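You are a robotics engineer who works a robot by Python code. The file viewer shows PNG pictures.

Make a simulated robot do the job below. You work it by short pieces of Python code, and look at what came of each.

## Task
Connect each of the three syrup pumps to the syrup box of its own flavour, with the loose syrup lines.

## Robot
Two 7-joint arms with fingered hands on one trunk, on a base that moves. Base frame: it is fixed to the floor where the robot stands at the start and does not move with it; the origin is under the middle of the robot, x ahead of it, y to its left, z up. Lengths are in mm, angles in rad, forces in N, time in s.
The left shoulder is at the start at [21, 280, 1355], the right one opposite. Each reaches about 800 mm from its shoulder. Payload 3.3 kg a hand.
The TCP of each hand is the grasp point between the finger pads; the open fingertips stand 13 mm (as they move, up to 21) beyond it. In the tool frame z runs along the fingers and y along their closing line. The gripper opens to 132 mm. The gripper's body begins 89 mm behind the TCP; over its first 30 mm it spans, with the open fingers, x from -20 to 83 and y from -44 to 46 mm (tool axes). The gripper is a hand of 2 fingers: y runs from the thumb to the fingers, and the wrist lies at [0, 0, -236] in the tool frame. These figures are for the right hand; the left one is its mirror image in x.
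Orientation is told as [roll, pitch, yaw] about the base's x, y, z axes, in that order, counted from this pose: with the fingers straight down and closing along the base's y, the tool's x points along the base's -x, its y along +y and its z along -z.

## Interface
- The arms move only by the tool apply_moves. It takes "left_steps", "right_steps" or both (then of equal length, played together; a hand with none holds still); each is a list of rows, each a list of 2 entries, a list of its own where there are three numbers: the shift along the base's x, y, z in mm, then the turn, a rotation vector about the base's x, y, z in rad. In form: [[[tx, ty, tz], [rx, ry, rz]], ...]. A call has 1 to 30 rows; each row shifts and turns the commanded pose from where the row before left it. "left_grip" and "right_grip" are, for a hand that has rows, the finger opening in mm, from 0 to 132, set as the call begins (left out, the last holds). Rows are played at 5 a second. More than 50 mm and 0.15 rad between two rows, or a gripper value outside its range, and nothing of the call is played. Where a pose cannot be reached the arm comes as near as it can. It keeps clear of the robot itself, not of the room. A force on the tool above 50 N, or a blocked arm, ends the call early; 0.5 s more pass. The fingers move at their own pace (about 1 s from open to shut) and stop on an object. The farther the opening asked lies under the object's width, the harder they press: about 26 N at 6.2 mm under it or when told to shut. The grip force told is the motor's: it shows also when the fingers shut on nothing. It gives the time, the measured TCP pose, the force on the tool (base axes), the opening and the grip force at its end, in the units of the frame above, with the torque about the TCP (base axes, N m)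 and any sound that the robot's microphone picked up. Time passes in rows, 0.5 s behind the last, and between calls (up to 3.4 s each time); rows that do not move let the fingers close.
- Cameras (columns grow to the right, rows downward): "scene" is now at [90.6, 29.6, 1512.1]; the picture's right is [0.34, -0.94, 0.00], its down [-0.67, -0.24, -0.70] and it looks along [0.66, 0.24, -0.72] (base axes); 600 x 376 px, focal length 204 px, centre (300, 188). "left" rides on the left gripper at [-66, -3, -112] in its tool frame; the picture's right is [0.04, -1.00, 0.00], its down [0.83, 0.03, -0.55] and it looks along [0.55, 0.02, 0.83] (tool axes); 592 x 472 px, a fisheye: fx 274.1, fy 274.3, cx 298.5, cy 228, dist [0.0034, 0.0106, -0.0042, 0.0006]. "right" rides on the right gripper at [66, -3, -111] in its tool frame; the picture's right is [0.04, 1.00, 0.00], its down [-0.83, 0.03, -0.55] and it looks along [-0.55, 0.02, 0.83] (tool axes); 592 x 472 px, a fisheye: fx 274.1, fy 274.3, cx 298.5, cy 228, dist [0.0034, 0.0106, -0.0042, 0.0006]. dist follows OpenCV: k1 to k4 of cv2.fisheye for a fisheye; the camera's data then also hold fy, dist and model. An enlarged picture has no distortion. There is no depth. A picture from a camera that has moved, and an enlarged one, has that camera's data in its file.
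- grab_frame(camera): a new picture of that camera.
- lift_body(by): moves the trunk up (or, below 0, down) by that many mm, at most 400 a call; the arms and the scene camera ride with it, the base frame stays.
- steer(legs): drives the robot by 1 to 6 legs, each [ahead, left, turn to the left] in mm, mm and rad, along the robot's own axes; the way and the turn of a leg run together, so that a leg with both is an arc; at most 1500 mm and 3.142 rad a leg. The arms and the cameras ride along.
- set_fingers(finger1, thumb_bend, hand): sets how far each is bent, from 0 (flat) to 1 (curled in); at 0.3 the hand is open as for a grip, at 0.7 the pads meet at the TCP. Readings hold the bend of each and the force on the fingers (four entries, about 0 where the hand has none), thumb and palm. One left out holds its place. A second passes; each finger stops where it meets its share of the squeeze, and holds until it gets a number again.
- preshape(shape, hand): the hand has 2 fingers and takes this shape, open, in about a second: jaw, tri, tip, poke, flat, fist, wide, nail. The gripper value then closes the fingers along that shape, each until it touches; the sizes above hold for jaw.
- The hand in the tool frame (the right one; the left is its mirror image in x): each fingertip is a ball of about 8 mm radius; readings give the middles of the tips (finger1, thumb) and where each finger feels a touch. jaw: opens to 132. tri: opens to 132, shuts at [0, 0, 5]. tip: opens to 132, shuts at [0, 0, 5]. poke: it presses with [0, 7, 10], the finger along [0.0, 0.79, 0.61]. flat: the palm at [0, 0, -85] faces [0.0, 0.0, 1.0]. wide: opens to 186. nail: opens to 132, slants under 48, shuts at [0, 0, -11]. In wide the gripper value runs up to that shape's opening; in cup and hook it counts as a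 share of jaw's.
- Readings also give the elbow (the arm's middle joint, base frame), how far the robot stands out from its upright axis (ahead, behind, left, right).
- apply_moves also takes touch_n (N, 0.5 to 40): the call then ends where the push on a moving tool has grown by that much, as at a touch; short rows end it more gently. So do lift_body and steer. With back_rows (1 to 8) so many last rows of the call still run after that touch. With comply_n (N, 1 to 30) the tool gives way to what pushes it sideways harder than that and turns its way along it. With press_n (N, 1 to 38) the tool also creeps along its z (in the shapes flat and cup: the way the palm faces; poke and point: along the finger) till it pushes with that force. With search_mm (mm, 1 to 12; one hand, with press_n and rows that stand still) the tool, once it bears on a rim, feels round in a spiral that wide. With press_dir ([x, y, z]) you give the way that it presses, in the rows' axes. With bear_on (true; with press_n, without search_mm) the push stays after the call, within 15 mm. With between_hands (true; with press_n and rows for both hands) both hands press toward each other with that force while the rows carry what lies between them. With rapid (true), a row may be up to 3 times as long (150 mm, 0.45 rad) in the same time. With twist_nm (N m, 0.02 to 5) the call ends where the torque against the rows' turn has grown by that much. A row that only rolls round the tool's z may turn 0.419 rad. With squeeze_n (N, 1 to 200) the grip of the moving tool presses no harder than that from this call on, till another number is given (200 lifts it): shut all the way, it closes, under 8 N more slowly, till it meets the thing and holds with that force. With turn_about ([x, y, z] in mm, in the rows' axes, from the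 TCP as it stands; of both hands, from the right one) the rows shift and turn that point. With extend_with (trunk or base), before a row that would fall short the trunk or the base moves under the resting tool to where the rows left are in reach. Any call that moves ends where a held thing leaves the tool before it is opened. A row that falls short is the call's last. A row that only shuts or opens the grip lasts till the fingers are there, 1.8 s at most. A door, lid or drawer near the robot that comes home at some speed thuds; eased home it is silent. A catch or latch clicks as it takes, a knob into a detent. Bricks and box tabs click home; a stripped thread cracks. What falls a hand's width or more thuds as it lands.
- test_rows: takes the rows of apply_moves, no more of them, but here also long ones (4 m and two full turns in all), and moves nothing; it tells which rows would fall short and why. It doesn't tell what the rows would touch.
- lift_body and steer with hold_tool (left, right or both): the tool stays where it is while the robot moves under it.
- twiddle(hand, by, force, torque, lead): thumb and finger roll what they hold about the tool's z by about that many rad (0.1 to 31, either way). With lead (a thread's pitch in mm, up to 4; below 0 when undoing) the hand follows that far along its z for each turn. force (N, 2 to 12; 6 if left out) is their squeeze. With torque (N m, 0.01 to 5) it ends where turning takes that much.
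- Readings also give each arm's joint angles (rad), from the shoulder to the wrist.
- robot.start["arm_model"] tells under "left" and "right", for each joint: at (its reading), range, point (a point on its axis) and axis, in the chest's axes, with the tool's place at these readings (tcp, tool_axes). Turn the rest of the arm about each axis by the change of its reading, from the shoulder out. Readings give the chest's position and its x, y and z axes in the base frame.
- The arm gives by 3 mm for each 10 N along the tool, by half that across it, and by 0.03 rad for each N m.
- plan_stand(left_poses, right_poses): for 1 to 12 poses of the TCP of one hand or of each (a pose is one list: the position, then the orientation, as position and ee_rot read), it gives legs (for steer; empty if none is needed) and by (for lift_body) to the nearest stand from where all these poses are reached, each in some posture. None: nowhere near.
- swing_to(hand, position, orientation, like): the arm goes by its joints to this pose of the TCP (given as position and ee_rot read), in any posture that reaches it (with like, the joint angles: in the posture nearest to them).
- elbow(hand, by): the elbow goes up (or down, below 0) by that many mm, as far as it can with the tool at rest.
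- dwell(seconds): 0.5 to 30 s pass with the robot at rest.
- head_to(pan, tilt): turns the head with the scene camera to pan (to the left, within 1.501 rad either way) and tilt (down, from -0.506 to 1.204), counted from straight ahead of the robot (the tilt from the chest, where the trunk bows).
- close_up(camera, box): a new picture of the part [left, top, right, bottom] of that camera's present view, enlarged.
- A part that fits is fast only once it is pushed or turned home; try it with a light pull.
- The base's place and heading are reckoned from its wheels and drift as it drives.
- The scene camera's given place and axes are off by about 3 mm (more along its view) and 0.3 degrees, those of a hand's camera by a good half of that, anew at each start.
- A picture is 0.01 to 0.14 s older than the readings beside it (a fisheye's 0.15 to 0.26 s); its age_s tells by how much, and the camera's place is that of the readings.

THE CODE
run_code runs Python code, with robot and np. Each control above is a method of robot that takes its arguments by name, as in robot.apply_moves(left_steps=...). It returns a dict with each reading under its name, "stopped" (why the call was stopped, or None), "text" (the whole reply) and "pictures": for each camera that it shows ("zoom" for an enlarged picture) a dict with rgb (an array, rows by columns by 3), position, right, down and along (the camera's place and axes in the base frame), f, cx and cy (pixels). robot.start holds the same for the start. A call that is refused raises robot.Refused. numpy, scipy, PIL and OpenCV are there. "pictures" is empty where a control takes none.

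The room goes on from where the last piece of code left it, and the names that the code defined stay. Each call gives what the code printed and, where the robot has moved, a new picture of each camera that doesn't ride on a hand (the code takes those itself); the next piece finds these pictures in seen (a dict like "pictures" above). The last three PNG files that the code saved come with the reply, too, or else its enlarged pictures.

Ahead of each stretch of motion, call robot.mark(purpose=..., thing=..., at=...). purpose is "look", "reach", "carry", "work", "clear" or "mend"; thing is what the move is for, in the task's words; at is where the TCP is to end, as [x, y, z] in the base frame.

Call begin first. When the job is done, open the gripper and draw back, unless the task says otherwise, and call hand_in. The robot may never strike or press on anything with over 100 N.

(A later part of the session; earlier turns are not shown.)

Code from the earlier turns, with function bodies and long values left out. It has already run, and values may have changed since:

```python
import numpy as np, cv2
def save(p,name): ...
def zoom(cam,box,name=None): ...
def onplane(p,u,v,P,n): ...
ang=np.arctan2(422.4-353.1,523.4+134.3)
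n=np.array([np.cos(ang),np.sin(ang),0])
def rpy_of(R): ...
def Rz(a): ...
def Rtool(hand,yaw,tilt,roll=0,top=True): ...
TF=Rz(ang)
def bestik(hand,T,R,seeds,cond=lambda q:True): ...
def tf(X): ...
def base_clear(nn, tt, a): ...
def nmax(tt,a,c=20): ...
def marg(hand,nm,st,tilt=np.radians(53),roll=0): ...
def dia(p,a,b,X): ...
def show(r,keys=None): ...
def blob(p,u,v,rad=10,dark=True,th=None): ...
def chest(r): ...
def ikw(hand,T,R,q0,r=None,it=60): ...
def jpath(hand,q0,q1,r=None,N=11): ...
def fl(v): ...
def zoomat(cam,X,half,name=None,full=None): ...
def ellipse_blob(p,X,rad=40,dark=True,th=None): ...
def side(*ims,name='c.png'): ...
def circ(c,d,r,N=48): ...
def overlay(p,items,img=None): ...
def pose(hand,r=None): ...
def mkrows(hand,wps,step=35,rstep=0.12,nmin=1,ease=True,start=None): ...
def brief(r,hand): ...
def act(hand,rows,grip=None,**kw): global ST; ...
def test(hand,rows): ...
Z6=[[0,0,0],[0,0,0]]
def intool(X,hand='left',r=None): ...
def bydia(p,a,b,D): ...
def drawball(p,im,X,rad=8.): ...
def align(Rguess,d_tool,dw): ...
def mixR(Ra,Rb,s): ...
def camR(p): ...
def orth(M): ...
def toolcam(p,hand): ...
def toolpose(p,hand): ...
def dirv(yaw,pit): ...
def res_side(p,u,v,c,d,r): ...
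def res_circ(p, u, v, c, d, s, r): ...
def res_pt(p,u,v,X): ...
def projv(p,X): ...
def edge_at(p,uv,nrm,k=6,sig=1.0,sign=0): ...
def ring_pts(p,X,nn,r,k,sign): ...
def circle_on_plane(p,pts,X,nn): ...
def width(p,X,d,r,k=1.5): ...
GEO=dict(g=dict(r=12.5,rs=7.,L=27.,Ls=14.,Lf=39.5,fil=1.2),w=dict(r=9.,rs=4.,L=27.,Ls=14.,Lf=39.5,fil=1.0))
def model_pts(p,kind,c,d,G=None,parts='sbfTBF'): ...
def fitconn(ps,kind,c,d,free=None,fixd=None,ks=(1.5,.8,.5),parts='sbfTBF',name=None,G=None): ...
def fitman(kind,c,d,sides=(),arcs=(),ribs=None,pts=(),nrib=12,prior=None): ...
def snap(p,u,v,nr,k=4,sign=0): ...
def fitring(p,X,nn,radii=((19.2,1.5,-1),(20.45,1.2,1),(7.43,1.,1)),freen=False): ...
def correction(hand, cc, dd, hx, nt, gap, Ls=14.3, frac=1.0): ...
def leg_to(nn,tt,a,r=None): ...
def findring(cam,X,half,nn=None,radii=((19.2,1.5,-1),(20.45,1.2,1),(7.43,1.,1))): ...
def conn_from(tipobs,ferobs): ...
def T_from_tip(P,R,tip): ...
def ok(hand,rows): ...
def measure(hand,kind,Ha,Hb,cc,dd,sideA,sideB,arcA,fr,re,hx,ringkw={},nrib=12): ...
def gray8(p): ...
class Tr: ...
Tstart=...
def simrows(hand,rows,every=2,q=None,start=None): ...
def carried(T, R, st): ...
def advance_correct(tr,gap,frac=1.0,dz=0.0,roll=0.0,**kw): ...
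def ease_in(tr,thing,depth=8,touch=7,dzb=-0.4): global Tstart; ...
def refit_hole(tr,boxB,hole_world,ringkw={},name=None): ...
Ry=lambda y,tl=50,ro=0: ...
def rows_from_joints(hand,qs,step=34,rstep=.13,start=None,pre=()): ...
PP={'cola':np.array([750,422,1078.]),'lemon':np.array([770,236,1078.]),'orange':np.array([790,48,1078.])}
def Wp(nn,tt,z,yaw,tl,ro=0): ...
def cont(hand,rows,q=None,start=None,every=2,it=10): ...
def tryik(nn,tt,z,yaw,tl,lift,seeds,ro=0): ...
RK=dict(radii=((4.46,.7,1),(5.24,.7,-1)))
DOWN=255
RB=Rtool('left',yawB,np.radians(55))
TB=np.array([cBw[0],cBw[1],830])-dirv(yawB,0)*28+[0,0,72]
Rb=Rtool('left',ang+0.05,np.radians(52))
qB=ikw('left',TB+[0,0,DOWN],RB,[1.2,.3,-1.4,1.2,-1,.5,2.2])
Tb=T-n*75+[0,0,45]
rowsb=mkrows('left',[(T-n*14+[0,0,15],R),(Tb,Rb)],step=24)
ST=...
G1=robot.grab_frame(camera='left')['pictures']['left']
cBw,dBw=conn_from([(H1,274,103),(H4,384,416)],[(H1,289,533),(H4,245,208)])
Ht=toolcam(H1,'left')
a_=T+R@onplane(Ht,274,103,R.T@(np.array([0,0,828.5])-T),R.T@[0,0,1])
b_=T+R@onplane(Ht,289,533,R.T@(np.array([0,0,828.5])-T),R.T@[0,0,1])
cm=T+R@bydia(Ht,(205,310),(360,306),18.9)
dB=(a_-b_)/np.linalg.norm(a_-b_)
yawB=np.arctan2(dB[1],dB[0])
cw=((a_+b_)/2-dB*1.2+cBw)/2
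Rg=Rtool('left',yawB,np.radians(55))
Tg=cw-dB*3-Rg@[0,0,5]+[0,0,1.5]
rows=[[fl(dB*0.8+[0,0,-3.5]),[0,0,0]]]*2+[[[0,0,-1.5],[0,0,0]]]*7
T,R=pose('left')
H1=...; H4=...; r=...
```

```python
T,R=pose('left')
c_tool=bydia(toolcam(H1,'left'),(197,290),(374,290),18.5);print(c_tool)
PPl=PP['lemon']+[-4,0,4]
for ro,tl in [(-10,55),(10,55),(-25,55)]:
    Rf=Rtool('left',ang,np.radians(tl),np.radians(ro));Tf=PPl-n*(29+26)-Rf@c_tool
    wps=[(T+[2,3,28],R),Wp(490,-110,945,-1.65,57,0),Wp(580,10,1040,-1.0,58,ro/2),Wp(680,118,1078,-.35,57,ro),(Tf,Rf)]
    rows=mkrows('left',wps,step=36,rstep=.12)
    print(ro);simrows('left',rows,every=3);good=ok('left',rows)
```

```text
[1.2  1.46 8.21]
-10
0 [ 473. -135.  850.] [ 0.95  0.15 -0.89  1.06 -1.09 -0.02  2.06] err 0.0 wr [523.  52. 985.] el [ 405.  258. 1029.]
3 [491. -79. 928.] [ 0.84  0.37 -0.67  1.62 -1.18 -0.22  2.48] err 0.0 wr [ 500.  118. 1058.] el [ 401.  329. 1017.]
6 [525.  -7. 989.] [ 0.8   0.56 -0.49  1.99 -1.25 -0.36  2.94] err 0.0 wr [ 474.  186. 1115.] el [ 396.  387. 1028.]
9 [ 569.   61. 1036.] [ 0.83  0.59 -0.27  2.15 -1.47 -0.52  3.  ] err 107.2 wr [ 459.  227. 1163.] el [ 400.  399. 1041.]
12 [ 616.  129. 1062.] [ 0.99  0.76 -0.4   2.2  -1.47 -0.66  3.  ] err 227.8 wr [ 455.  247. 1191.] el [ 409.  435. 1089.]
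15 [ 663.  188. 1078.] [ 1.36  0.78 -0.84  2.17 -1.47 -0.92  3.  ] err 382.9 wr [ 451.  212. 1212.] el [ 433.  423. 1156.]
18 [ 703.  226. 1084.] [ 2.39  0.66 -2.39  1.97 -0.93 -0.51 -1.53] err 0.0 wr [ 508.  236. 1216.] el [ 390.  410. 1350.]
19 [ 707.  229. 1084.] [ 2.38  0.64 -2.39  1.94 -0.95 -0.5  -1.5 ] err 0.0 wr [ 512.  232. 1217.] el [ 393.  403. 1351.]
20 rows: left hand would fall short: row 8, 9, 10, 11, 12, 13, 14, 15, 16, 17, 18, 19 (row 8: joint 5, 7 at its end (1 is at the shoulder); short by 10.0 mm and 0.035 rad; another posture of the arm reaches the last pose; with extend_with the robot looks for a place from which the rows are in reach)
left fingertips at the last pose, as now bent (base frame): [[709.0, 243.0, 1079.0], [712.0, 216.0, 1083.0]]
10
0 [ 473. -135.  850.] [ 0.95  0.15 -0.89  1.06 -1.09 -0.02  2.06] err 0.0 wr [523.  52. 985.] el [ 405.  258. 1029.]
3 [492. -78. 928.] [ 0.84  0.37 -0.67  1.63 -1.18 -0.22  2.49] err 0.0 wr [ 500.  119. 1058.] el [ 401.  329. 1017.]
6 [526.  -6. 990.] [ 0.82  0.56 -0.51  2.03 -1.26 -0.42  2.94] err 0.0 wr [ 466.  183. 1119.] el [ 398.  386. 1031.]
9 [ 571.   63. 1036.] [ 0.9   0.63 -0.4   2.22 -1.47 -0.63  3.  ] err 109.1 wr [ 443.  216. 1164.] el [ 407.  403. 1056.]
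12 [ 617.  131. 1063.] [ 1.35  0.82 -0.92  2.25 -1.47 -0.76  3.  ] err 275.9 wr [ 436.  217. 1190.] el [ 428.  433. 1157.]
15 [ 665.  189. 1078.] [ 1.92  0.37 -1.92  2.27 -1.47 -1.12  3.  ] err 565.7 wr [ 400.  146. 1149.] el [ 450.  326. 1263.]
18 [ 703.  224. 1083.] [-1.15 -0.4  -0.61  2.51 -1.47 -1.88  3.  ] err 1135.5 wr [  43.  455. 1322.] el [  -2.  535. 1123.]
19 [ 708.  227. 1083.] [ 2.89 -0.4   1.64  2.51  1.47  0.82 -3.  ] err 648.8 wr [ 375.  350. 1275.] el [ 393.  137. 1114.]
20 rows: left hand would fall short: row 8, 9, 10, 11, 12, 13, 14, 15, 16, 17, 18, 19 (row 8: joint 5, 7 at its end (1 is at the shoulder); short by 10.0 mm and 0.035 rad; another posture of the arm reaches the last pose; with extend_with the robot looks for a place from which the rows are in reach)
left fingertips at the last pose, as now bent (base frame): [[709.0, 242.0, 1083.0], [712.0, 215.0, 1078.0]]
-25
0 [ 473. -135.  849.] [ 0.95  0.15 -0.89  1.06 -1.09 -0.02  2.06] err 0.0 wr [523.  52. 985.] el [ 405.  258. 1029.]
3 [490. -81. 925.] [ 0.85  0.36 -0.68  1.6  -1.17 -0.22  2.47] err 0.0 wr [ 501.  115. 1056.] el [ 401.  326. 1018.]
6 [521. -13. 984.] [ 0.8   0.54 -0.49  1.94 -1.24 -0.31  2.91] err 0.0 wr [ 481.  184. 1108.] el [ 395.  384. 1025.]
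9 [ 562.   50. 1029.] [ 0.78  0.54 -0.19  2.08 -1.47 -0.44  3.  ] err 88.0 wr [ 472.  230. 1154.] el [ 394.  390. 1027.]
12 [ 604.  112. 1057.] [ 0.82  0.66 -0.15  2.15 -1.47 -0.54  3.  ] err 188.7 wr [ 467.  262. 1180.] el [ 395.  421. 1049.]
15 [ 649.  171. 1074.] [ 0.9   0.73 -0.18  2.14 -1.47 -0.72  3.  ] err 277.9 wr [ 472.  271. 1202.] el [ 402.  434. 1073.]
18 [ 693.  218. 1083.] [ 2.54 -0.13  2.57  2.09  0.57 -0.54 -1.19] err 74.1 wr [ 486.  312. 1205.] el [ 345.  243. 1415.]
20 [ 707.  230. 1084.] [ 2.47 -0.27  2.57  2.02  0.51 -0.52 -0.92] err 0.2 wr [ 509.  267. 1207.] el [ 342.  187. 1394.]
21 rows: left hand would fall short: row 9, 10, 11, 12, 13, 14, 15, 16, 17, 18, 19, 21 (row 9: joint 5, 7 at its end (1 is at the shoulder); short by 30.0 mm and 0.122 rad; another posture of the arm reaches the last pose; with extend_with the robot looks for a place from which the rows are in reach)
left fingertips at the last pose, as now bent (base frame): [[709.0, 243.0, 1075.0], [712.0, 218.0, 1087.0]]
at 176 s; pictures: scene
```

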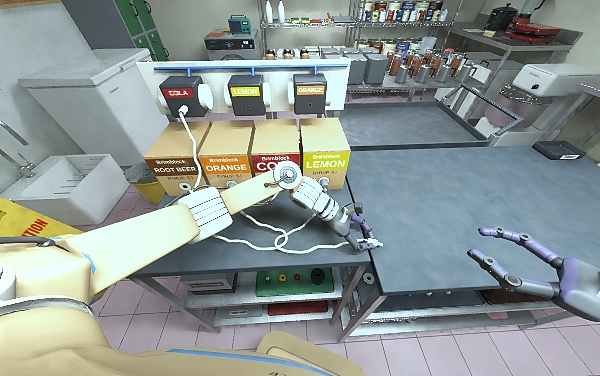

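```python
for lift in (150,215):
  for ro,tl in [(-12,52),(-12,45)]:
    Rf=Rtool('left',ang,np.radians(tl),np.radians(ro));Tf=PPl-n*(29+26)-Rf@c_tool
    dz=np.array([0,0,lift])
    w0=Wp(500,-130,850,-1.75,55,0)
    wps=[w0]+[(a-dz,b) for a,b in [Wp(585,-20,1068,-1.0,54,ro/2),Wp(680,105,1080,-.35,53,ro),(Tf,Rf)]]
    rows=mkrows('left',wps,step=36,rstep=.12)
    print(lift,ro,tl);simrows('left',rows,every=3);good=ok('left',rows)
```

```text
150 -12 52
0 [ 481. -122.  837.] [ 0.9   0.19 -0.88  1.09 -1.06 -0.03  2.06] err 0.0 wr [524.  67. 972.] el [ 401.  270. 1020.]
3 [527. -52. 863.] [ 0.75  0.42 -0.69  1.48 -1.03 -0.2   2.33] err 0.0 wr [517. 142. 998.] el [ 385.  347. 1000.]
6 [558.  -1. 900.] [ 0.64  0.54 -0.56  1.79 -1.01 -0.44  2.69] err 0.0 wr [ 490.  181. 1035.] el [367. 389. 995.]
9 [593.  56. 920.] [ 0.59  0.62 -0.47  1.96 -1.01 -0.67  3.  ] err 0.0 wr [ 474.  207. 1058.] el [358. 414. 998.]
12 [636. 130. 927.] [ 0.43  0.46 -0.08  1.98 -1.17 -0.93  3.  ] err 16.3 wr [ 477.  239. 1064.] el [329. 394. 964.]
15 [679. 195. 932.] [ 0.42  0.35  0.07  1.92 -1.04 -1.19  2.97] err 0.0 wr [ 497.  249. 1072.] el [321. 366. 950.]
18 [708. 229. 934.] [ 0.47  0.46 -0.13  1.85 -0.67 -1.31  2.96] err 0.0 wr [ 519.  240. 1076.] el [336. 387. 967.]
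19 rows: every row is in reach
left fingertips at the last pose, as now bent (base frame): [[709.0, 243.0, 929.0], [712.0, 217.0, 934.0]]
150 -12 45
0 [ 481. -122.  837.] [ 0.9   0.19 -0.88  1.09 -1.06 -0.03  2.06] err 0.0 wr [524.  67. 972.] el [ 401.  270. 1020.]
3 [527. -52. 863.] [ 0.75  0.42 -0.69  1.48 -1.03 -0.2   2.33] err 0.0 wr [517. 142. 998.] el [ 385.  347. 1000.]
6 [558.  -1. 900.] [ 0.64  0.54 -0.56  1.79 -1.01 -0.45  2.69] err 0.0 wr [ 490.  181. 1035.] el [367. 389. 995.]
9 [593.  56. 920.] [ 0.59  0.62 -0.47  1.96 -1.01 -0.67  3.  ] err 0.0 wr [ 474.  207. 1058.] el [358. 414. 998.]
12 [636. 130. 927.] [ 0.43  0.46 -0.08  1.98 -1.17 -0.93  3.  ] err 16.2 wr [ 477.  239. 1064.] el [328. 394. 964.]
15 [680. 195. 932.] [ 0.48  0.24  0.2   1.87 -1.26 -1.25  3.  ] err 1.1 wr [ 503.  250. 1079.] el [331. 336. 951.]
18 [708. 229. 935.] [ 0.6   0.21  0.21  1.73 -1.16 -1.44  3.  ] err 0.0 wr [ 539.  247. 1098.] el [355. 321. 968.]
19 rows: every row is in reach
left fingertips at the last pose, as now bent (base frame): [[710.0, 243.0, 928.0], [712.0, 217.0, 934.0]]
215 -12 52
0 [ 481. -122.  838.] [ 0.91  0.19 -0.87  1.09 -1.06 -0.03  2.06] err 0.0 wr [524.  67. 973.] el [ 401.  271. 1020.]
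3 [527. -52. 851.] [ 0.73  0.41 -0.71  1.45 -1.01 -0.19  2.29] err 0.0 wr [517. 142. 986.] el [382. 346. 997.]
6 [558.  -1. 852.] [ 0.55  0.52 -0.59  1.69 -0.86 -0.41  2.5 ] err 0.0 wr [490. 181. 988.] el [349. 388. 978.]
9 [593.  56. 854.] [ 0.42  0.58 -0.5   1.83 -0.72 -0.62  2.66] err 0.0 wr [474. 207. 991.] el [323. 414. 969.]
12 [636. 130. 861.] [ 0.33  0.63 -0.39  1.88 -0.59 -0.78  2.79] err 0.0 wr [477. 239. 998.] el [306. 434. 968.]
15 [679. 195. 867.] [ 0.33  0.61 -0.34  1.84 -0.43 -0.98  2.85] err 0.0 wr [ 497.  249. 1007.] el [307. 430. 967.]
18 [708. 229. 869.] [ 0.41  0.59 -0.43  1.76 -0.19 -1.12  2.82] err 0.0 wr [ 519.  240. 1011.] el [323. 419. 971.]
19 rows: every row is in reach
left fingertips at the last pose, as now bent (base frame): [[709.0, 243.0, 863.0], [712.0, 217.0, 869.0]]
215 -12 45
0 [ 481. -122.  838.] [ 0.91  0.19 -0.87  1.09 -1.06 -0.03  2.06] err 0.0 wr [524.  67. 973.] el [ 401.  271. 1020.]
3 [527. -52. 851.] [ 0.73  0.41 -0.71  1.45 -1.01 -0.19  2.29] err 0.0 wr [517. 142. 986.] el [382. 346. 997.]
6 [558.  -1. 852.] [ 0.55  0.52 -0.59  1.69 -0.86 -0.41  2.5 ] err 0.0 wr [490. 181. 988.] el [349. 388. 978.]
9 [593.  56. 854.] [ 0.41  0.58 -0.49  1.83 -0.72 -0.62  2.66] err 0.0 wr [474. 207. 991.] el [323. 414. 969.]
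12 [636. 130. 860.] [ 0.32  0.63 -0.39  1.88 -0.59 -0.78  2.79] err 0.0 wr [477. 239. 998.] el [306. 434. 968.]
15 [680. 195. 867.] [ 0.37  0.6  -0.3   1.82 -0.59 -0.99  2.95] err 0.0 wr [ 503.  250. 1014.] el [315. 426. 969.]
18 [708. 229. 870.] [ 0.47  0.49 -0.19  1.68 -0.69 -1.18  3.  ] err 0.0 wr [ 539.  247. 1033.] el [336. 393. 969.]
19 rows: every row is in reach
left fingertips at the last pose, as now bent (base frame): [[710.0, 243.0, 863.0], [712.0, 217.0, 869.0]]
at 176 s; pictures: scene
```

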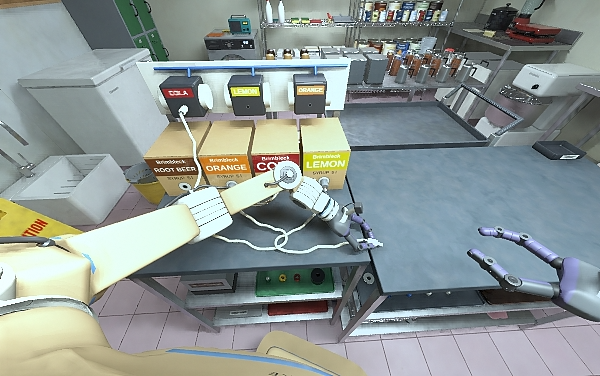

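```python
robot.mark(purpose='carry',thing='white plug of the lemon line, to the lemon pump',at=fl(PPl-n*18))
rows=mkrows('left',[(T+[3,6,16],R),Wp(505,-105,856,-1.72,55,0)],step=26)
assert ok('left',rows)
r=act('left',rows)
r=robot.lift_body(by=210);ST=r;brief(r,'left')
Rf=Rtool('left',ang,np.radians(54),np.radians(-6));Tf=PPl-n*(29+26)-Rf@c_tool
rows=mkrows('left',[Wp(585,-10,1072,-1.0,54,-3),Wp(680,108,1081,-.35,54,-6),(Tf,Rf)],step=34,rstep=.12)
simrows('left',rows,every=5)
N1=zoom('scene',[170,140,400,300],'a.png');H1=zoom('left',[248,150,348,270],'b.png')
good=ok('left',rows)
```

```text
7 rows: every row is in reach
left fingertips at the last pose, as now bent (base frame): [[527.0, -55.0, 853.0], [500.0, -54.0, 853.0]]
{'stopped': None, 'time': 177.5, 'left_position': [513.9, -50.9, 855.9], 'left_ee_rot': [0.004, -0.963, -1.619], 'left_contact_force': [0.1, -0.7, -0.3], 'left_wrist_torque': [-0.01, -0.02, 0.03], 'left_width': 15.4, 'left_gripper_force': 26.3, 'left_fingertips': [[0.1, 13.4, 3.5], [0.2, -12.8, 3.4]], 'left_finger forces': [23.5, 0.1, 0.1, 0.0, 23.4, 0.0], 'left_joint angles': [0.764, 0.41, -0.714, 1.442, -1.077, -0.136, 2.239]}
  >> left joints allow a turn about the tool's z of: [6.109, -1.047]
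{'stopped': None, 'time': 180.6, 'left_position': [512.8, -53.5, 1064.0], 'left_ee_rot': [0.004, -0.963, -1.619], 'left_contact_force': [-0.6, -0.2, -0.5], 'left_wrist_torque': [0.01, -0.01, 0.01], 'left_width': 15.4, 'left_gripper_force': 26.1, 'left_fingertips': [[0.1, 13.4, 3.5], [0.2, -12.8, 3.4]], 'left_finger forces': [23.3, 0.1, 0.0, 0.0, 23.6, 0.0], 'left_joint angles': [0.703, 0.335, -0.571, 1.382, -1.18, -0.209, 2.157]}
0 [ 517.  -47. 1064.] [ 0.67  0.35 -0.55  1.41 -1.16 -0.23  2.19] err 0.0 wr [ 516.  147. 1200.] el [ 371.  335. 1197.]
5 [ 569.   31. 1070.] [ 0.4   0.47 -0.38  1.79 -0.94 -0.59  2.51] err 0.0 wr [ 474.  198. 1208.] el [ 320.  388. 1166.]
10 [ 638.  139. 1078.] [ 0.26  0.5  -0.24  1.91 -0.63 -0.9   2.61] err 0.0 wr [ 471.  235. 1216.] el [ 289.  411. 1156.]
15 [ 704.  224. 1084.] [ 0.39  0.55 -0.5   1.76  0.07 -1.18  2.51] err 0.0 wr [ 512.  225. 1222.] el [ 318.  407. 1172.]
16 [ 708.  229. 1084.] [ 0.42  0.55 -0.53  1.74  0.12 -1.19  2.51] err 0.0 wr [ 516.  223. 1222.] el [ 323.  406. 1176.]
17 rows: every row is in reach
left fingertips at the last pose, as now bent (base frame): [[710.0, 245.0, 1082.0], [712.0, 218.0, 1084.0]]
at 181 s; pictures: scene, a.png, b.png
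```

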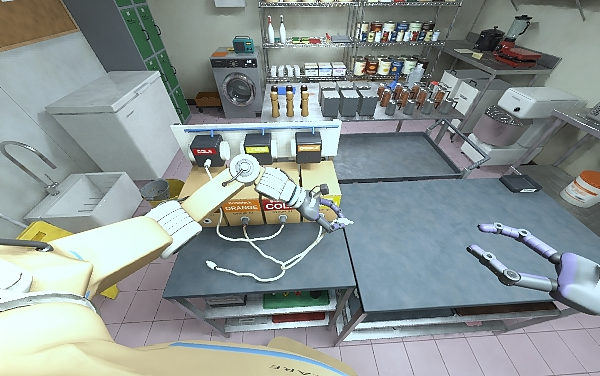

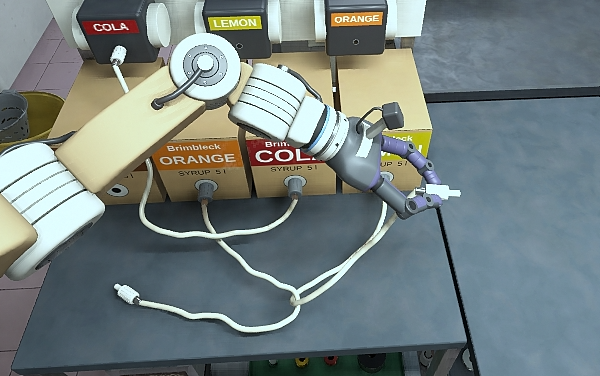

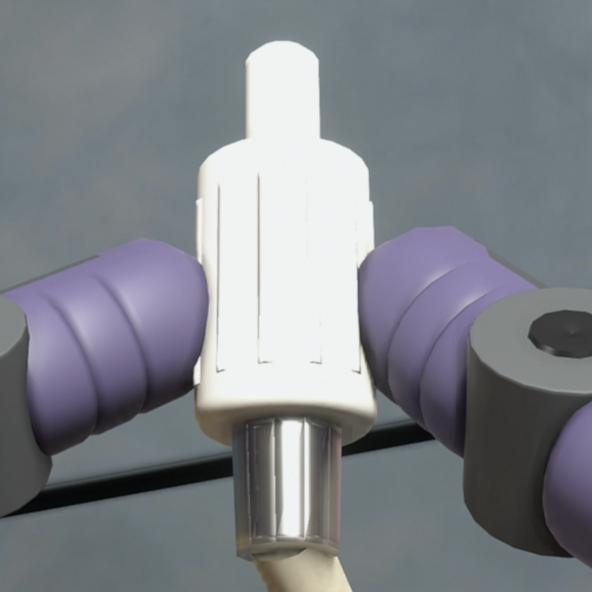

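```python
r=act('left',rows+[Z6])
H1=zoom('left',[248,150,348,270],'a.png');H3=zoom('left',[258,100,338,180],'b.png');H2=zoom('right',[140,60,360,280],'c.png')
```

```text
{'stopped': None, 'time': 184.9, 'left_position': [706.6, 231.3, 1086.0], 'left_ee_rot': [-0.174, -0.933, 0.247], 'left_contact_force': [-0.8, -0.4, -0.6], 'left_wrist_torque': [0.03, 0.03, 0.0], 'left_width': 15.4, 'left_gripper_force': 25.9, 'left_fingertips': [[0.1, 13.4, 3.5], [0.2, -12.8, 3.4]], 'left_finger forces': [23.2, 0.0, 0.1, 0.0, 23.5, 0.0], 'left_joint angles': [0.417, 0.559, -0.543, 1.752, 0.127, -1.204, 2.51]}
  >> left joints allow a turn about the tool's z of: [6.283, -1.745]
at 185 s; pictures: scene, a.png, b.png, c.png
```

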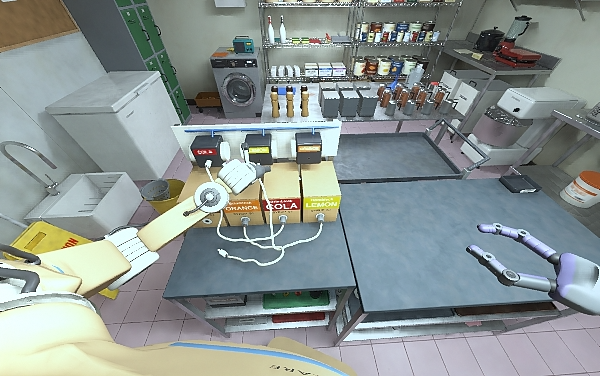

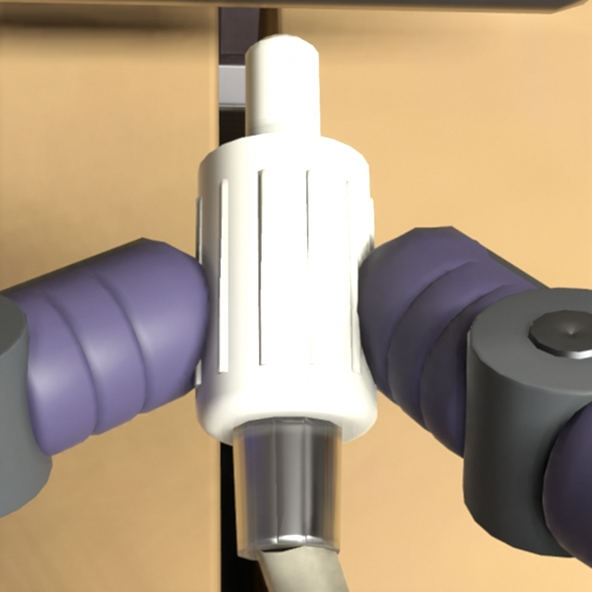

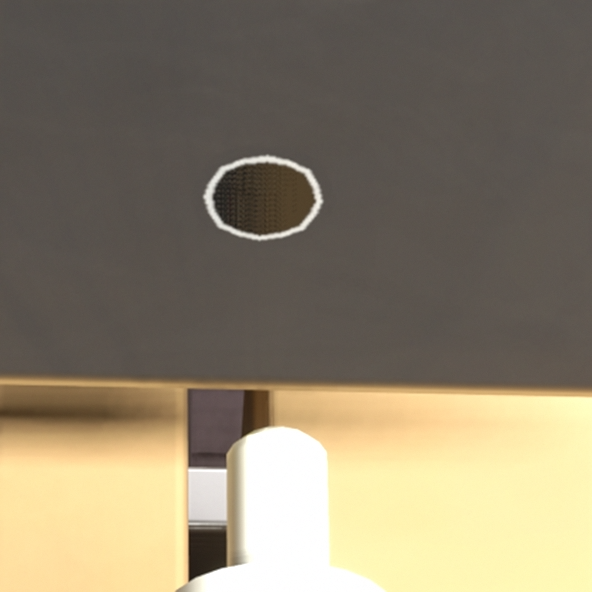

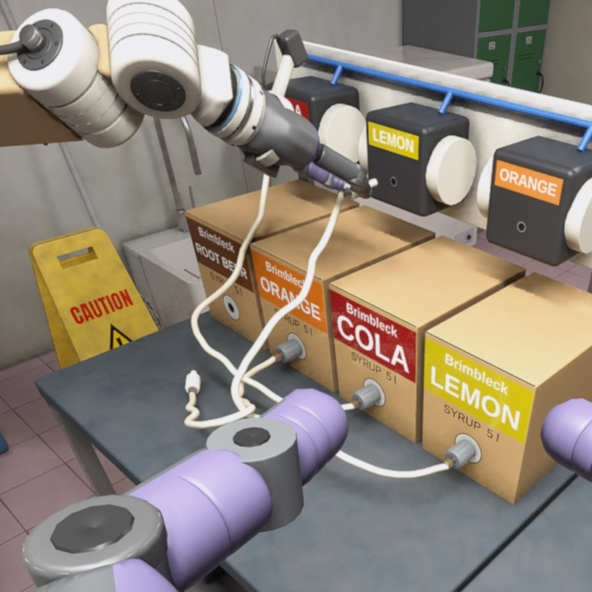

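```python
import inspect
print(RK)
print(pose('left'))
print([k for k in dir(Tr) if not k.startswith('__')])
print(c_tool, PPl)
```

```text
{'radii': ((4.46, 0.7, 1), (5.24, 0.7, -1))}
(array([ 706.6,  231.3, 1086. ]), array([[-0.58, -0.11,  0.81],
       [-0.15,  0.99,  0.03],
       [-0.8 , -0.1 , -0.59]]))
['step']
[1.2  1.46 8.21] [ 768.1   235.77 1077.96]
at 185 s; pictures: none, as the robot has not moved
```

```python
print(GEO)
H1=zoom('left',[248,150,348,270],'h1.png');H3=zoom('left',[258,100,338,180],'h3.png')
H0=zoom('left',[150,50,450,330],'h0.png')
```

```text
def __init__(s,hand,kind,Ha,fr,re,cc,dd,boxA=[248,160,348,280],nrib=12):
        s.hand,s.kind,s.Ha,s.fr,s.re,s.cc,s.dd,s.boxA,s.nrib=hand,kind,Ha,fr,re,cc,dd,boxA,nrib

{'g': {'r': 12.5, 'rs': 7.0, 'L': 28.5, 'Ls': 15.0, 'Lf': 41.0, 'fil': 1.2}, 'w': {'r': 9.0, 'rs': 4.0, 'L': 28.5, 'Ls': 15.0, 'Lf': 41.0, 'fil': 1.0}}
at 185 s; pictures: h1.png, h3.png, h0.png
```

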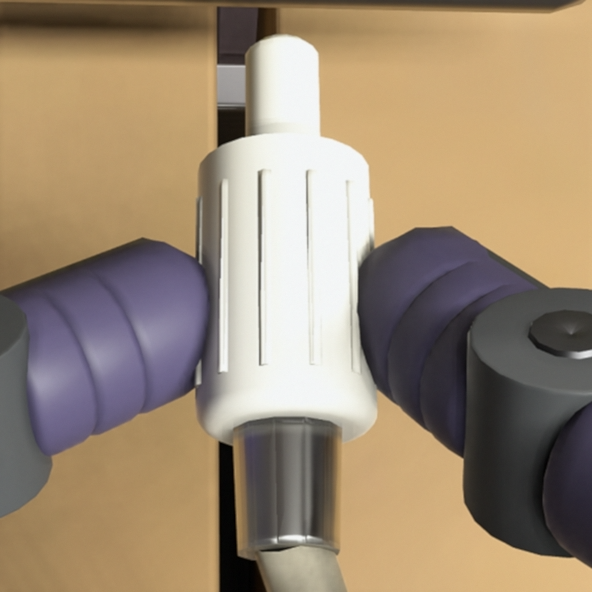

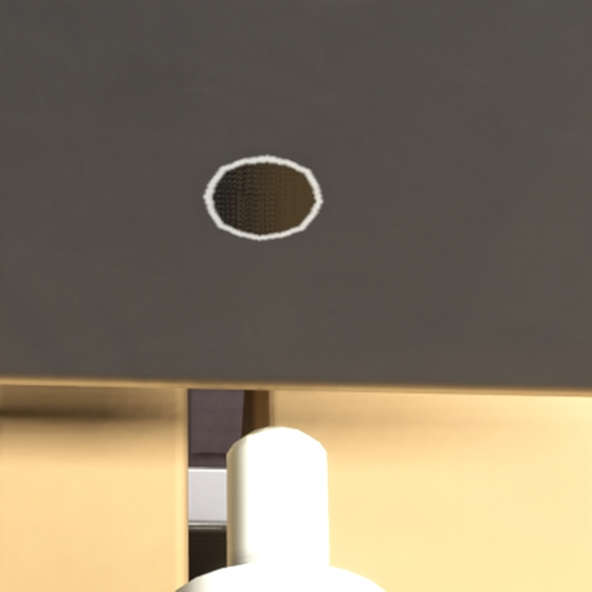

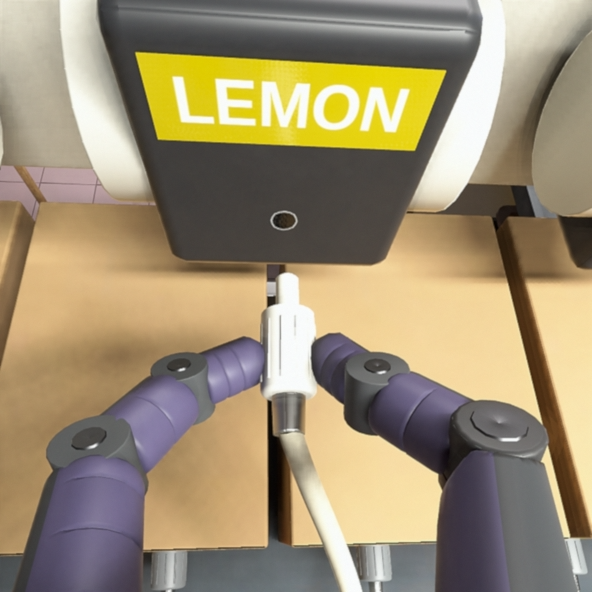

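```python
T,R=pose('left')
dd0=np.array([-0.57,0,0.82]);dd0/=np.linalg.norm(dd0)
cc0=c_tool+dd0*14.25
sideA=[(246,70,4),(246,120,4),(320,70,4),(320,120,4),(198,180,9),(196,410,9),(369,180,9),(377,410,9)]
sideB=[(227,470,4),(227,540,4),(328,470,4),(330,545,4)]
arcA=[(215,148),(235,139),(335,139),(355,149)]
fr=[(-1.5,224,180),(-.5,263,170),(.5,310,170),(1.5,349,181)]
re=[(-1.5,223,373),(-.5,263,365),(.5,312,365),(1.5,355,373)]
X0=onplane(toolcam(H3,'left'),264,198,R.T@(PPl-T),R.T@n)
cc,dd,hx,nt=measure('left','w',H1,H3,cc0,dd0,sideA,sideB,arcA,fr,re,X0,ringkw=RK)
print(T+R@X0)
Hr=zoomat('right',T+n*30,25,'r.png')
```

```text
conn [-7.93  1.37 17.57] [-0.64 -0.01  0.77] [  0.03  -4.13 -24.46] maxres 0.45
yaw err deg -0.2 pitch deg 4.0
hole tool [-30.72   2.06  56.21] world [ 769.64  239.2  1077.57] 0.064
tip->hole (n,t,z) [29.68  0.32 -5.41]
[ 767.75  239.1  1079.7 ]
at 185 s; pictures: r.png
```

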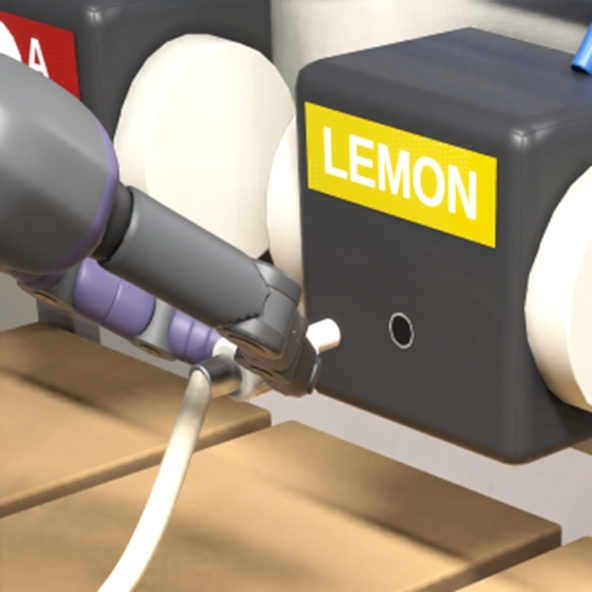

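```python
tr=Tr('left','w',H1,fr,re,cc,dd,boxA=[248,150,348,270]);tr.hx,tr.nt=hx,nt
Pw=T+R@hx
rows=advance_correct(tr,6.5,1.0,dz=0.5,step=9,rstep=.07)
print(len(rows))
if ok('left',rows):
    robot.mark(purpose='carry',thing='white end of the lemon line to the LEMON pump',at=fl(T+np.sum([r_[0] for r_ in rows],0)))
    r=act('left',rows)
    BX=[258,112,338,192]
    tr.step(BX,Pw,fit_hole=False);refit_hole(tr,BX,Pw,RK,name='b.png')
    Hr=zoomat('right',Pw-n*8,8,'r.png')
```

```text
shift [23.47  0.23 -2.61] tilt 50.2
5
5 rows: every row is in reach
left fingertips at the last pose, as now bent (base frame): [[733.0, 247.0, 1079.0], [736.0, 221.0, 1081.0]]
{'stopped': None, 'time': 186.4, 'left_position': [731.5, 231.9, 1083.2], 'left_ee_rot': [-0.16, -0.864, 0.238], 'left_contact_force': [0.1, -0.9, 0.8], 'left_wrist_torque': [-0.01, -0.01, 0.03], 'left_width': 15.4, 'left_gripper_force': 26.2, 'left_fingertips': [[0.1, 13.4, 3.5], [0.2, -12.8, 3.4]], 'left_finger forces': [23.2, 0.0, 0.0, 0.1, 23.6, 0.0], 'left_joint angles': [0.459, 0.438, -0.351, 1.621, -0.063, -1.206, 2.464]}
  >> left joints allow a turn about the tool's z of: [6.283, -1.92]
conn [-8.34  1.34 16.51] [-0.63 -0.01  0.77] [  0.03  -4.16 -24.37] res 0.02 0.49 yaw -0.1 pitch -0.7 hole [ 769.62  239.24 1077.51] 0 tip->hole [ 5.7   2.24 -1.12]
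hole [ 763.62  238.01 1087.28] 0.168 tip->hole [-0.4   1.64  8.66]
at 186 s; pictures: scene, b.png, r.png
```

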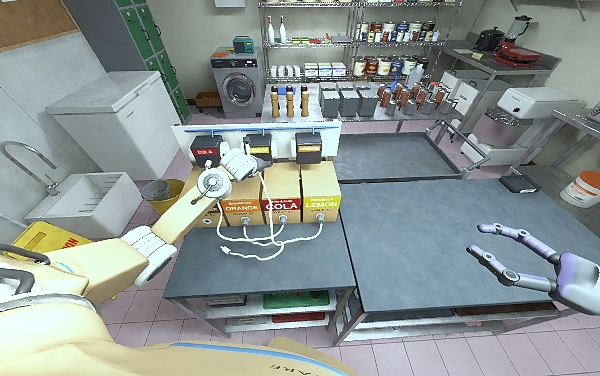

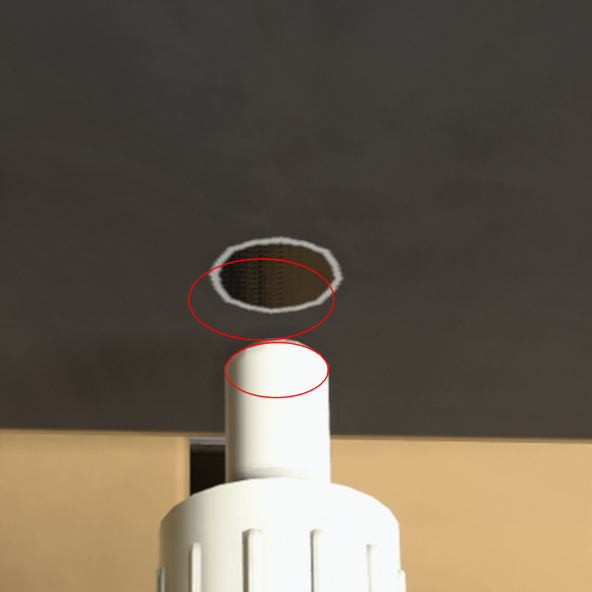

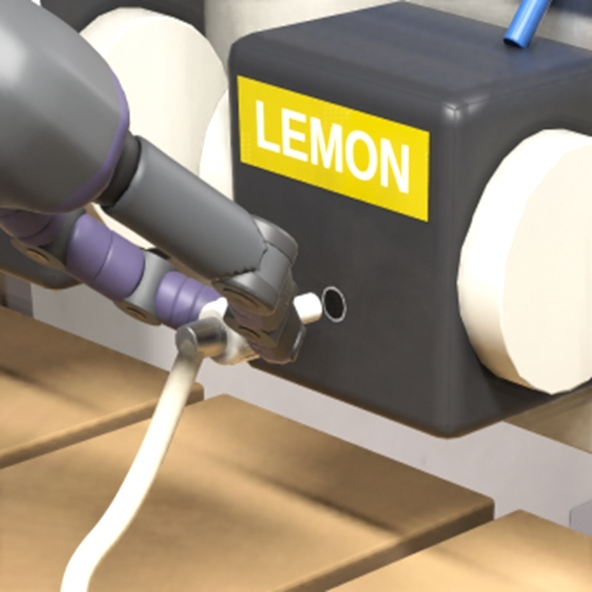

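```python
T,R=pose('left')
Hb=zoom('left',BX);Bt=toolcam(Hb,'left');Rq=orth(R+toolpose(Hb,'left')[1])
X0=onplane(Bt,276,275,Rq.T@(Pw-T),Rq.T@n)
Pw2=T+Rq@X0;print(Pw2)
refit_hole(tr,BX,Pw2,RK,name='b.png')
Pw3=T+Rq@tr.hx
Hr=zoomat('right',Pw3-n*8,30,'r.png')
print(Hr['f'])
```

```text
[ 769.85  237.13 1081.3 ]
hole [ 772.02  237.14 1077.86] 0.078 tip->hole [ 7.87 -0.1  -0.77]
2094.5
at 186 s; pictures: b.png, r.png
```

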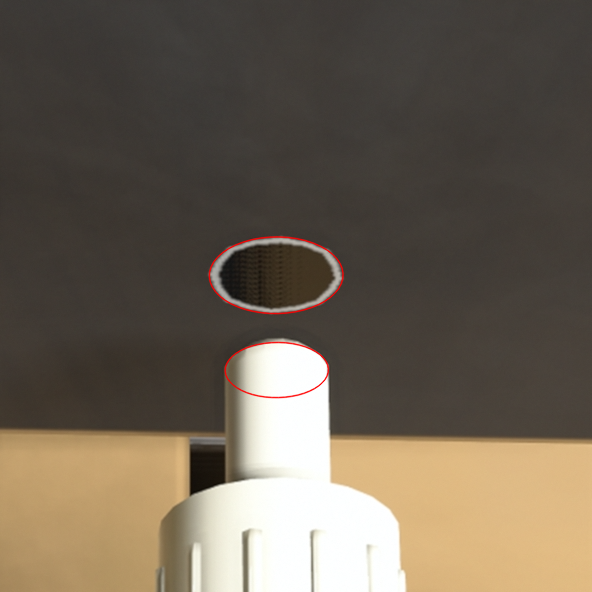

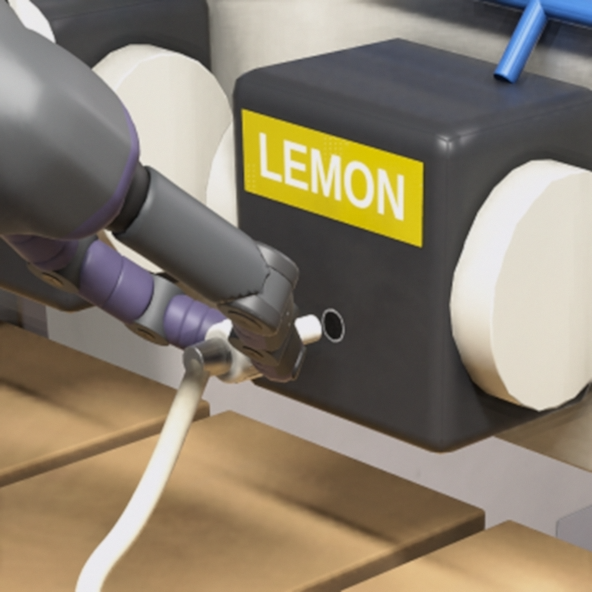

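```python
tipw=T+Rq@(tr.cc+tr.dd*15)
print('pred hole',projv(Hr,Pw3),'pred tip',projv(Hr,tipw),'pred 10 back',projv(Hr,tipw-n*10), 'pred z+1', projv(Hr,tipw+[0,0,1]), 'ferrule end', projv(Hr,T+Rq@(tr.cc-tr.dd*41)))
from PIL import Image
im=Image.fromarray(Hr['rgb'][280:390,170:370]).resize((1200,660),Image.BICUBIC);im.save('rc.png')
```

```text
pred hole [[324.67 312.85]] pred tip [[307.72 315.54]] pred 10 back [[286.2  322.27]] pred z+1 [[307.66 312.32]] ferrule end [[182.16 352.38]]
at 186 s; pictures: rc.png
```

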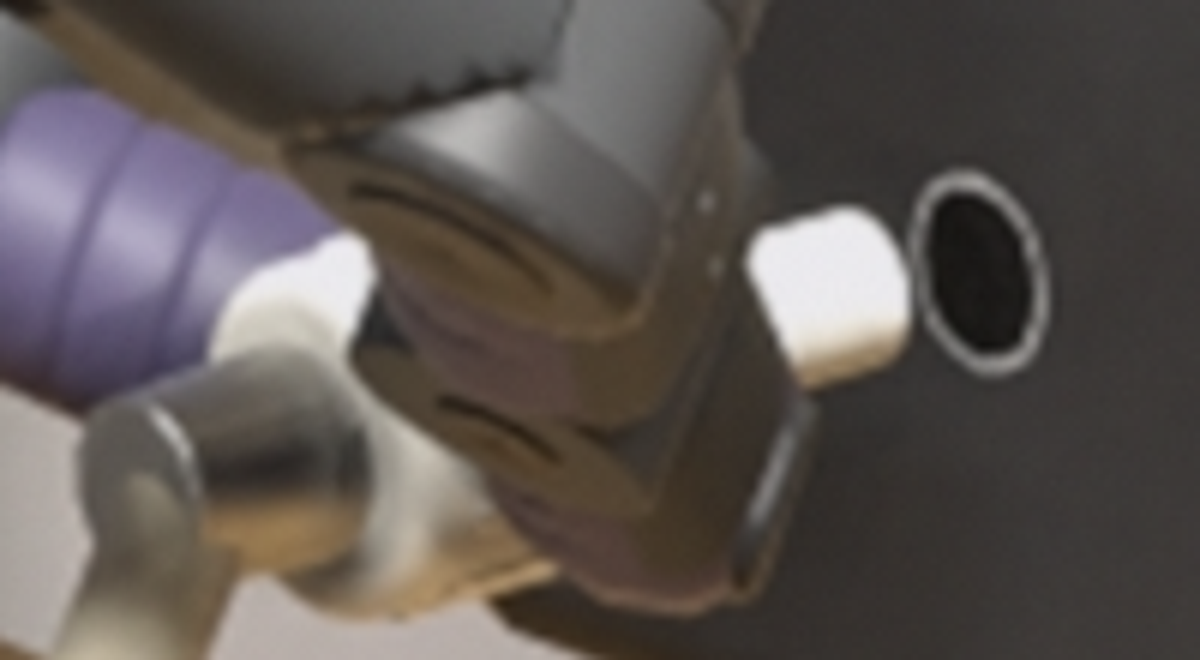

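```python
dep,r=ease_in(tr,'white end of the lemon line into the LEMON pump',dzb=-0.3,touch=6)
Hb=zoom('left',BX,'b.png');Hr=zoomat('right',Pw3-n*8,30,'r.png')
```

```text
{'stopped': None, 'time': 188.4, 'left_position': [745.3, 235.6, 1081.6], 'left_ee_rot': [-0.158, -0.864, 0.236], 'left_contact_force': [-4.6, -0.7, -1.5], 'left_wrist_torque': [-0.01, 0.0, 0.03], 'left_width': 15.5, 'left_gripper_force': 25.7, 'left_fingertips': [[0.1, 13.4, 3.5], [-0.2, -14.9, 3.2]], 'left_finger forces': [23.7, 0.0, 0.0, 0.1, 24.1, 0.0], 'left_joint angles': [0.508, 0.433, -0.353, 1.543, -0.103, -1.169, 2.487]}
  >> left joints allow a turn about the tool's z of: [6.283, -1.92]
moved [14.11  2.23 -1.6 ] depth 6.2 F [-4.65 -0.21 -1.5 ]
at 189 s; pictures: scene, b.png, r.png
```

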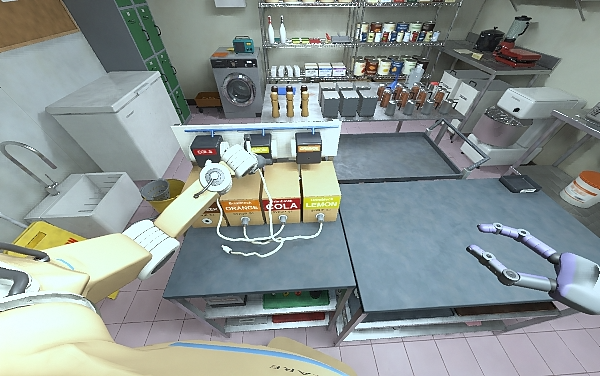

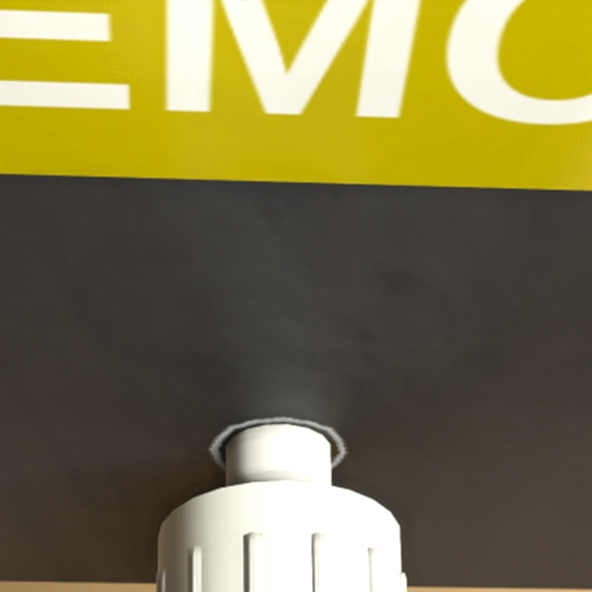

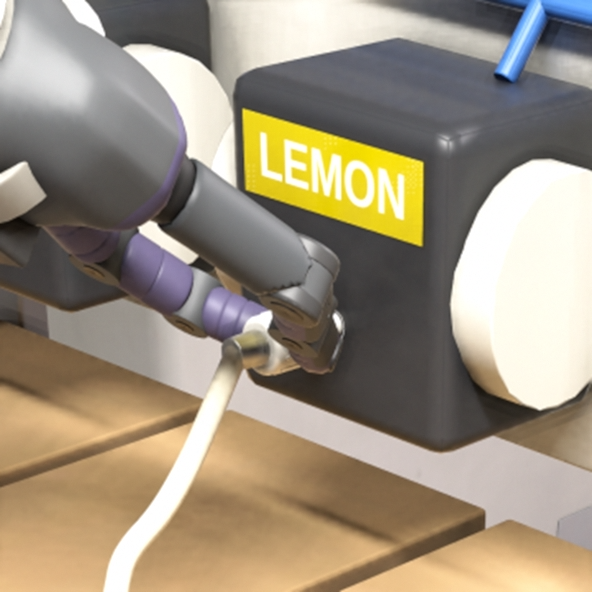

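```python
r=act('left',[[fl(n*1.5),[0,0,0]]]*int(round((20.5-dep)/1.5)),touch_n=16)
print(r['text'][-400:])
print('moved',TF.T@(pose('left')[0]-Tstart),'F',TF.T@np.array(r['left_contact_force']))
Hb=zoom('left',BX,'b.png');Hr=zoomat('right',Pw3-n*8,30,'r.png')
```

```text
{'stopped': "stopped in row 10 (left hand): the force on the tool changed by as much as was asked; the commanded pose now lies on the row's line, as far along as the tool got", 'time': 191.4, 'left_position': [753.4, 234.7, 1081.4], 'left_ee_rot': [-0.147, -0.858, 0.224], 'left_contact_force': [-6.8, -1.1, 0.7], 'left_wrist_torque': [-0.03, -0.03, 0.04], 'left_width': 16.0, 'left_gripper_force': 26.4, 'left_fingertips': [[0.1, 13.4, 3.5], [-0.2, -13.9, 2.7]], 'left_finger forces': [25.4, 0.1, 0.1, 0.0, 25.7, 0.0], 'left_joint angles': [0.531, 0.419, -0.339, 1.496, -0.117, -1.154, 2.466]}
  >> left joints allow a turn about the tool's z of: [6.283, -1.92]
  >> heard: snap
  >> stopped in row 10 (left hand): the force on the tool changed by as much as was asked; the commanded pose now lies on the row's line, as far along as the tool got
ding: [57.2, 47.2, -0.296]
stands out: [631.0, 302.0, 457.0, 585.0]
chest position: [64.0, 46.9, 1401.3]
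chest axes: [[0.9572, -0.2894, -0.0028], [0.2894, 0.9572, 0.0011], [0.0024, -0.0019, 1.0]]
head pan, tilt: [0.344, 0.794]
heard: snap
stopped in row 10 (left hand): the force on the tool changed by as much as was asked; the commanded pose now lies on the row's line, as far along as the tool got
moved [22.07  0.49 -1.8 ] F [-6.88 -0.38  0.7 ]
at 191 s; pictures: scene, b.png, r.png
```

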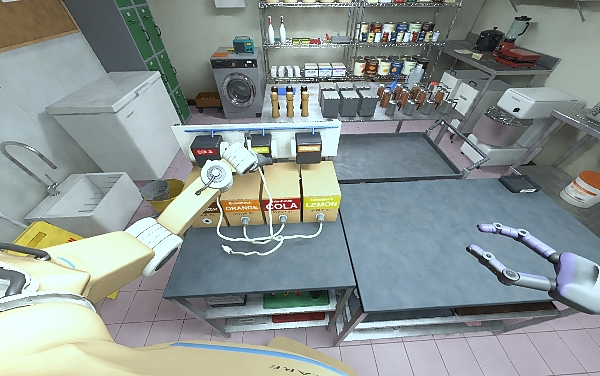

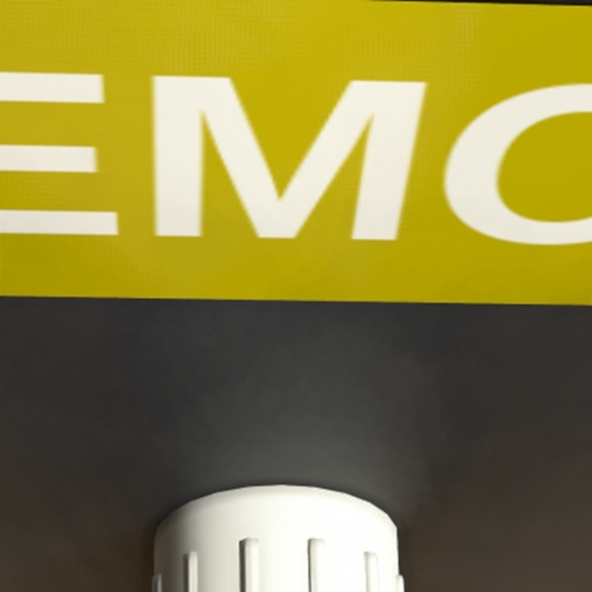

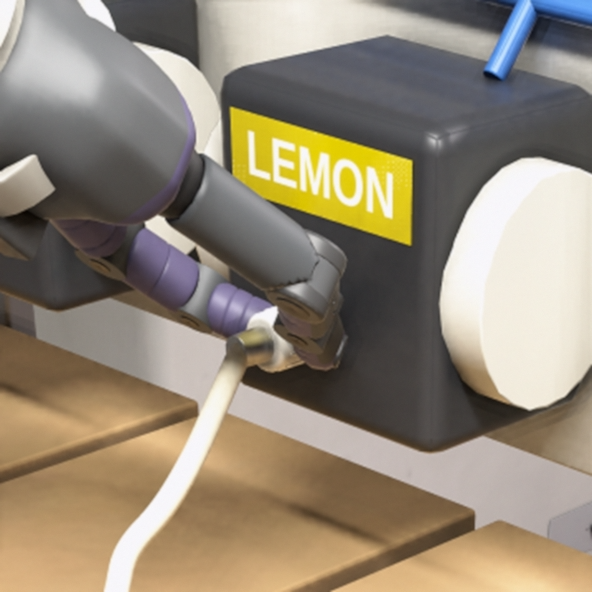

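```python
T0=pose('left')[0].copy()
r=act('left',[[fl(-n*1.8),[0,0,0]]]*4+[Z6]*2)
print('moved',TF.T@(pose('left')[0]-T0),'F',TF.T@np.array(r['left_contact_force']))
Hb=zoom('left',BX,'b.png')
```

```text
{'stopped': None, 'time': 192.9, 'left_position': [752.0, 234.9, 1082.0], 'left_ee_rot': [-0.165, -0.867, 0.245], 'left_contact_force': [8.3, -0.7, -0.4], 'left_wrist_torque': [0.04, -0.03, -0.03], 'left_width': 15.2, 'left_gripper_force': 26.2, 'left_fingertips': [[0.1, 13.4, 3.5], [-0.2, -14.1, 3.6]], 'left_finger forces': [21.7, 0.1, 0.1, 0.0, 23.3, 0.0], 'left_joint angles': [0.513, 0.429, -0.351, 1.531, -0.087, -1.159, 2.473]}
  >> left joints allow a turn about the tool's z of: [6.283, -1.92]
moved [-1.37  0.35  0.6 ] F [ 8.18 -1.57 -0.4 ]
at 193 s; pictures: scene, b.png
```

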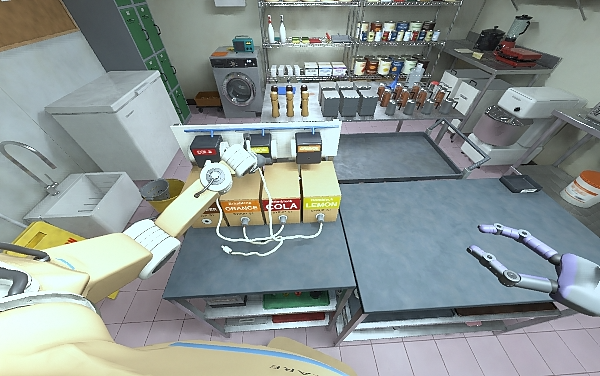

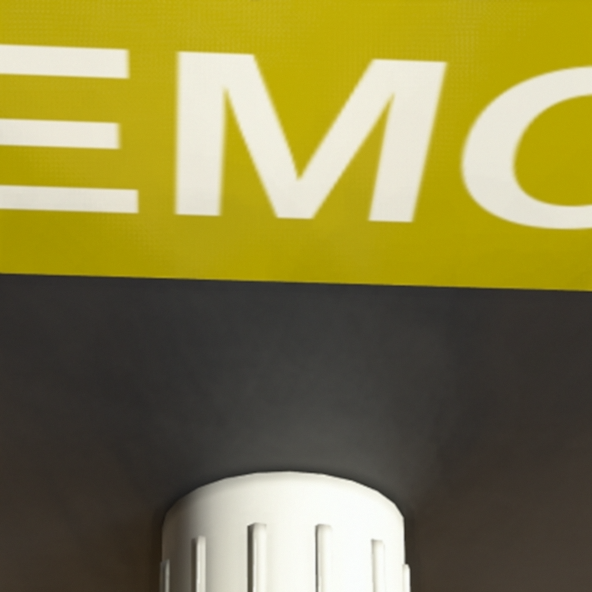

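```python
Hs=zoom('scene',[190,190,340,284],'s.png')
Hs2=zoom('scene',[205,225,275,269],'s2.png')
Hr=zoomat('right',TF@np.array([570,200,830.]),70,'r.png')
```

```text
at 193 s; pictures: s.png, s2.png, r.png
```

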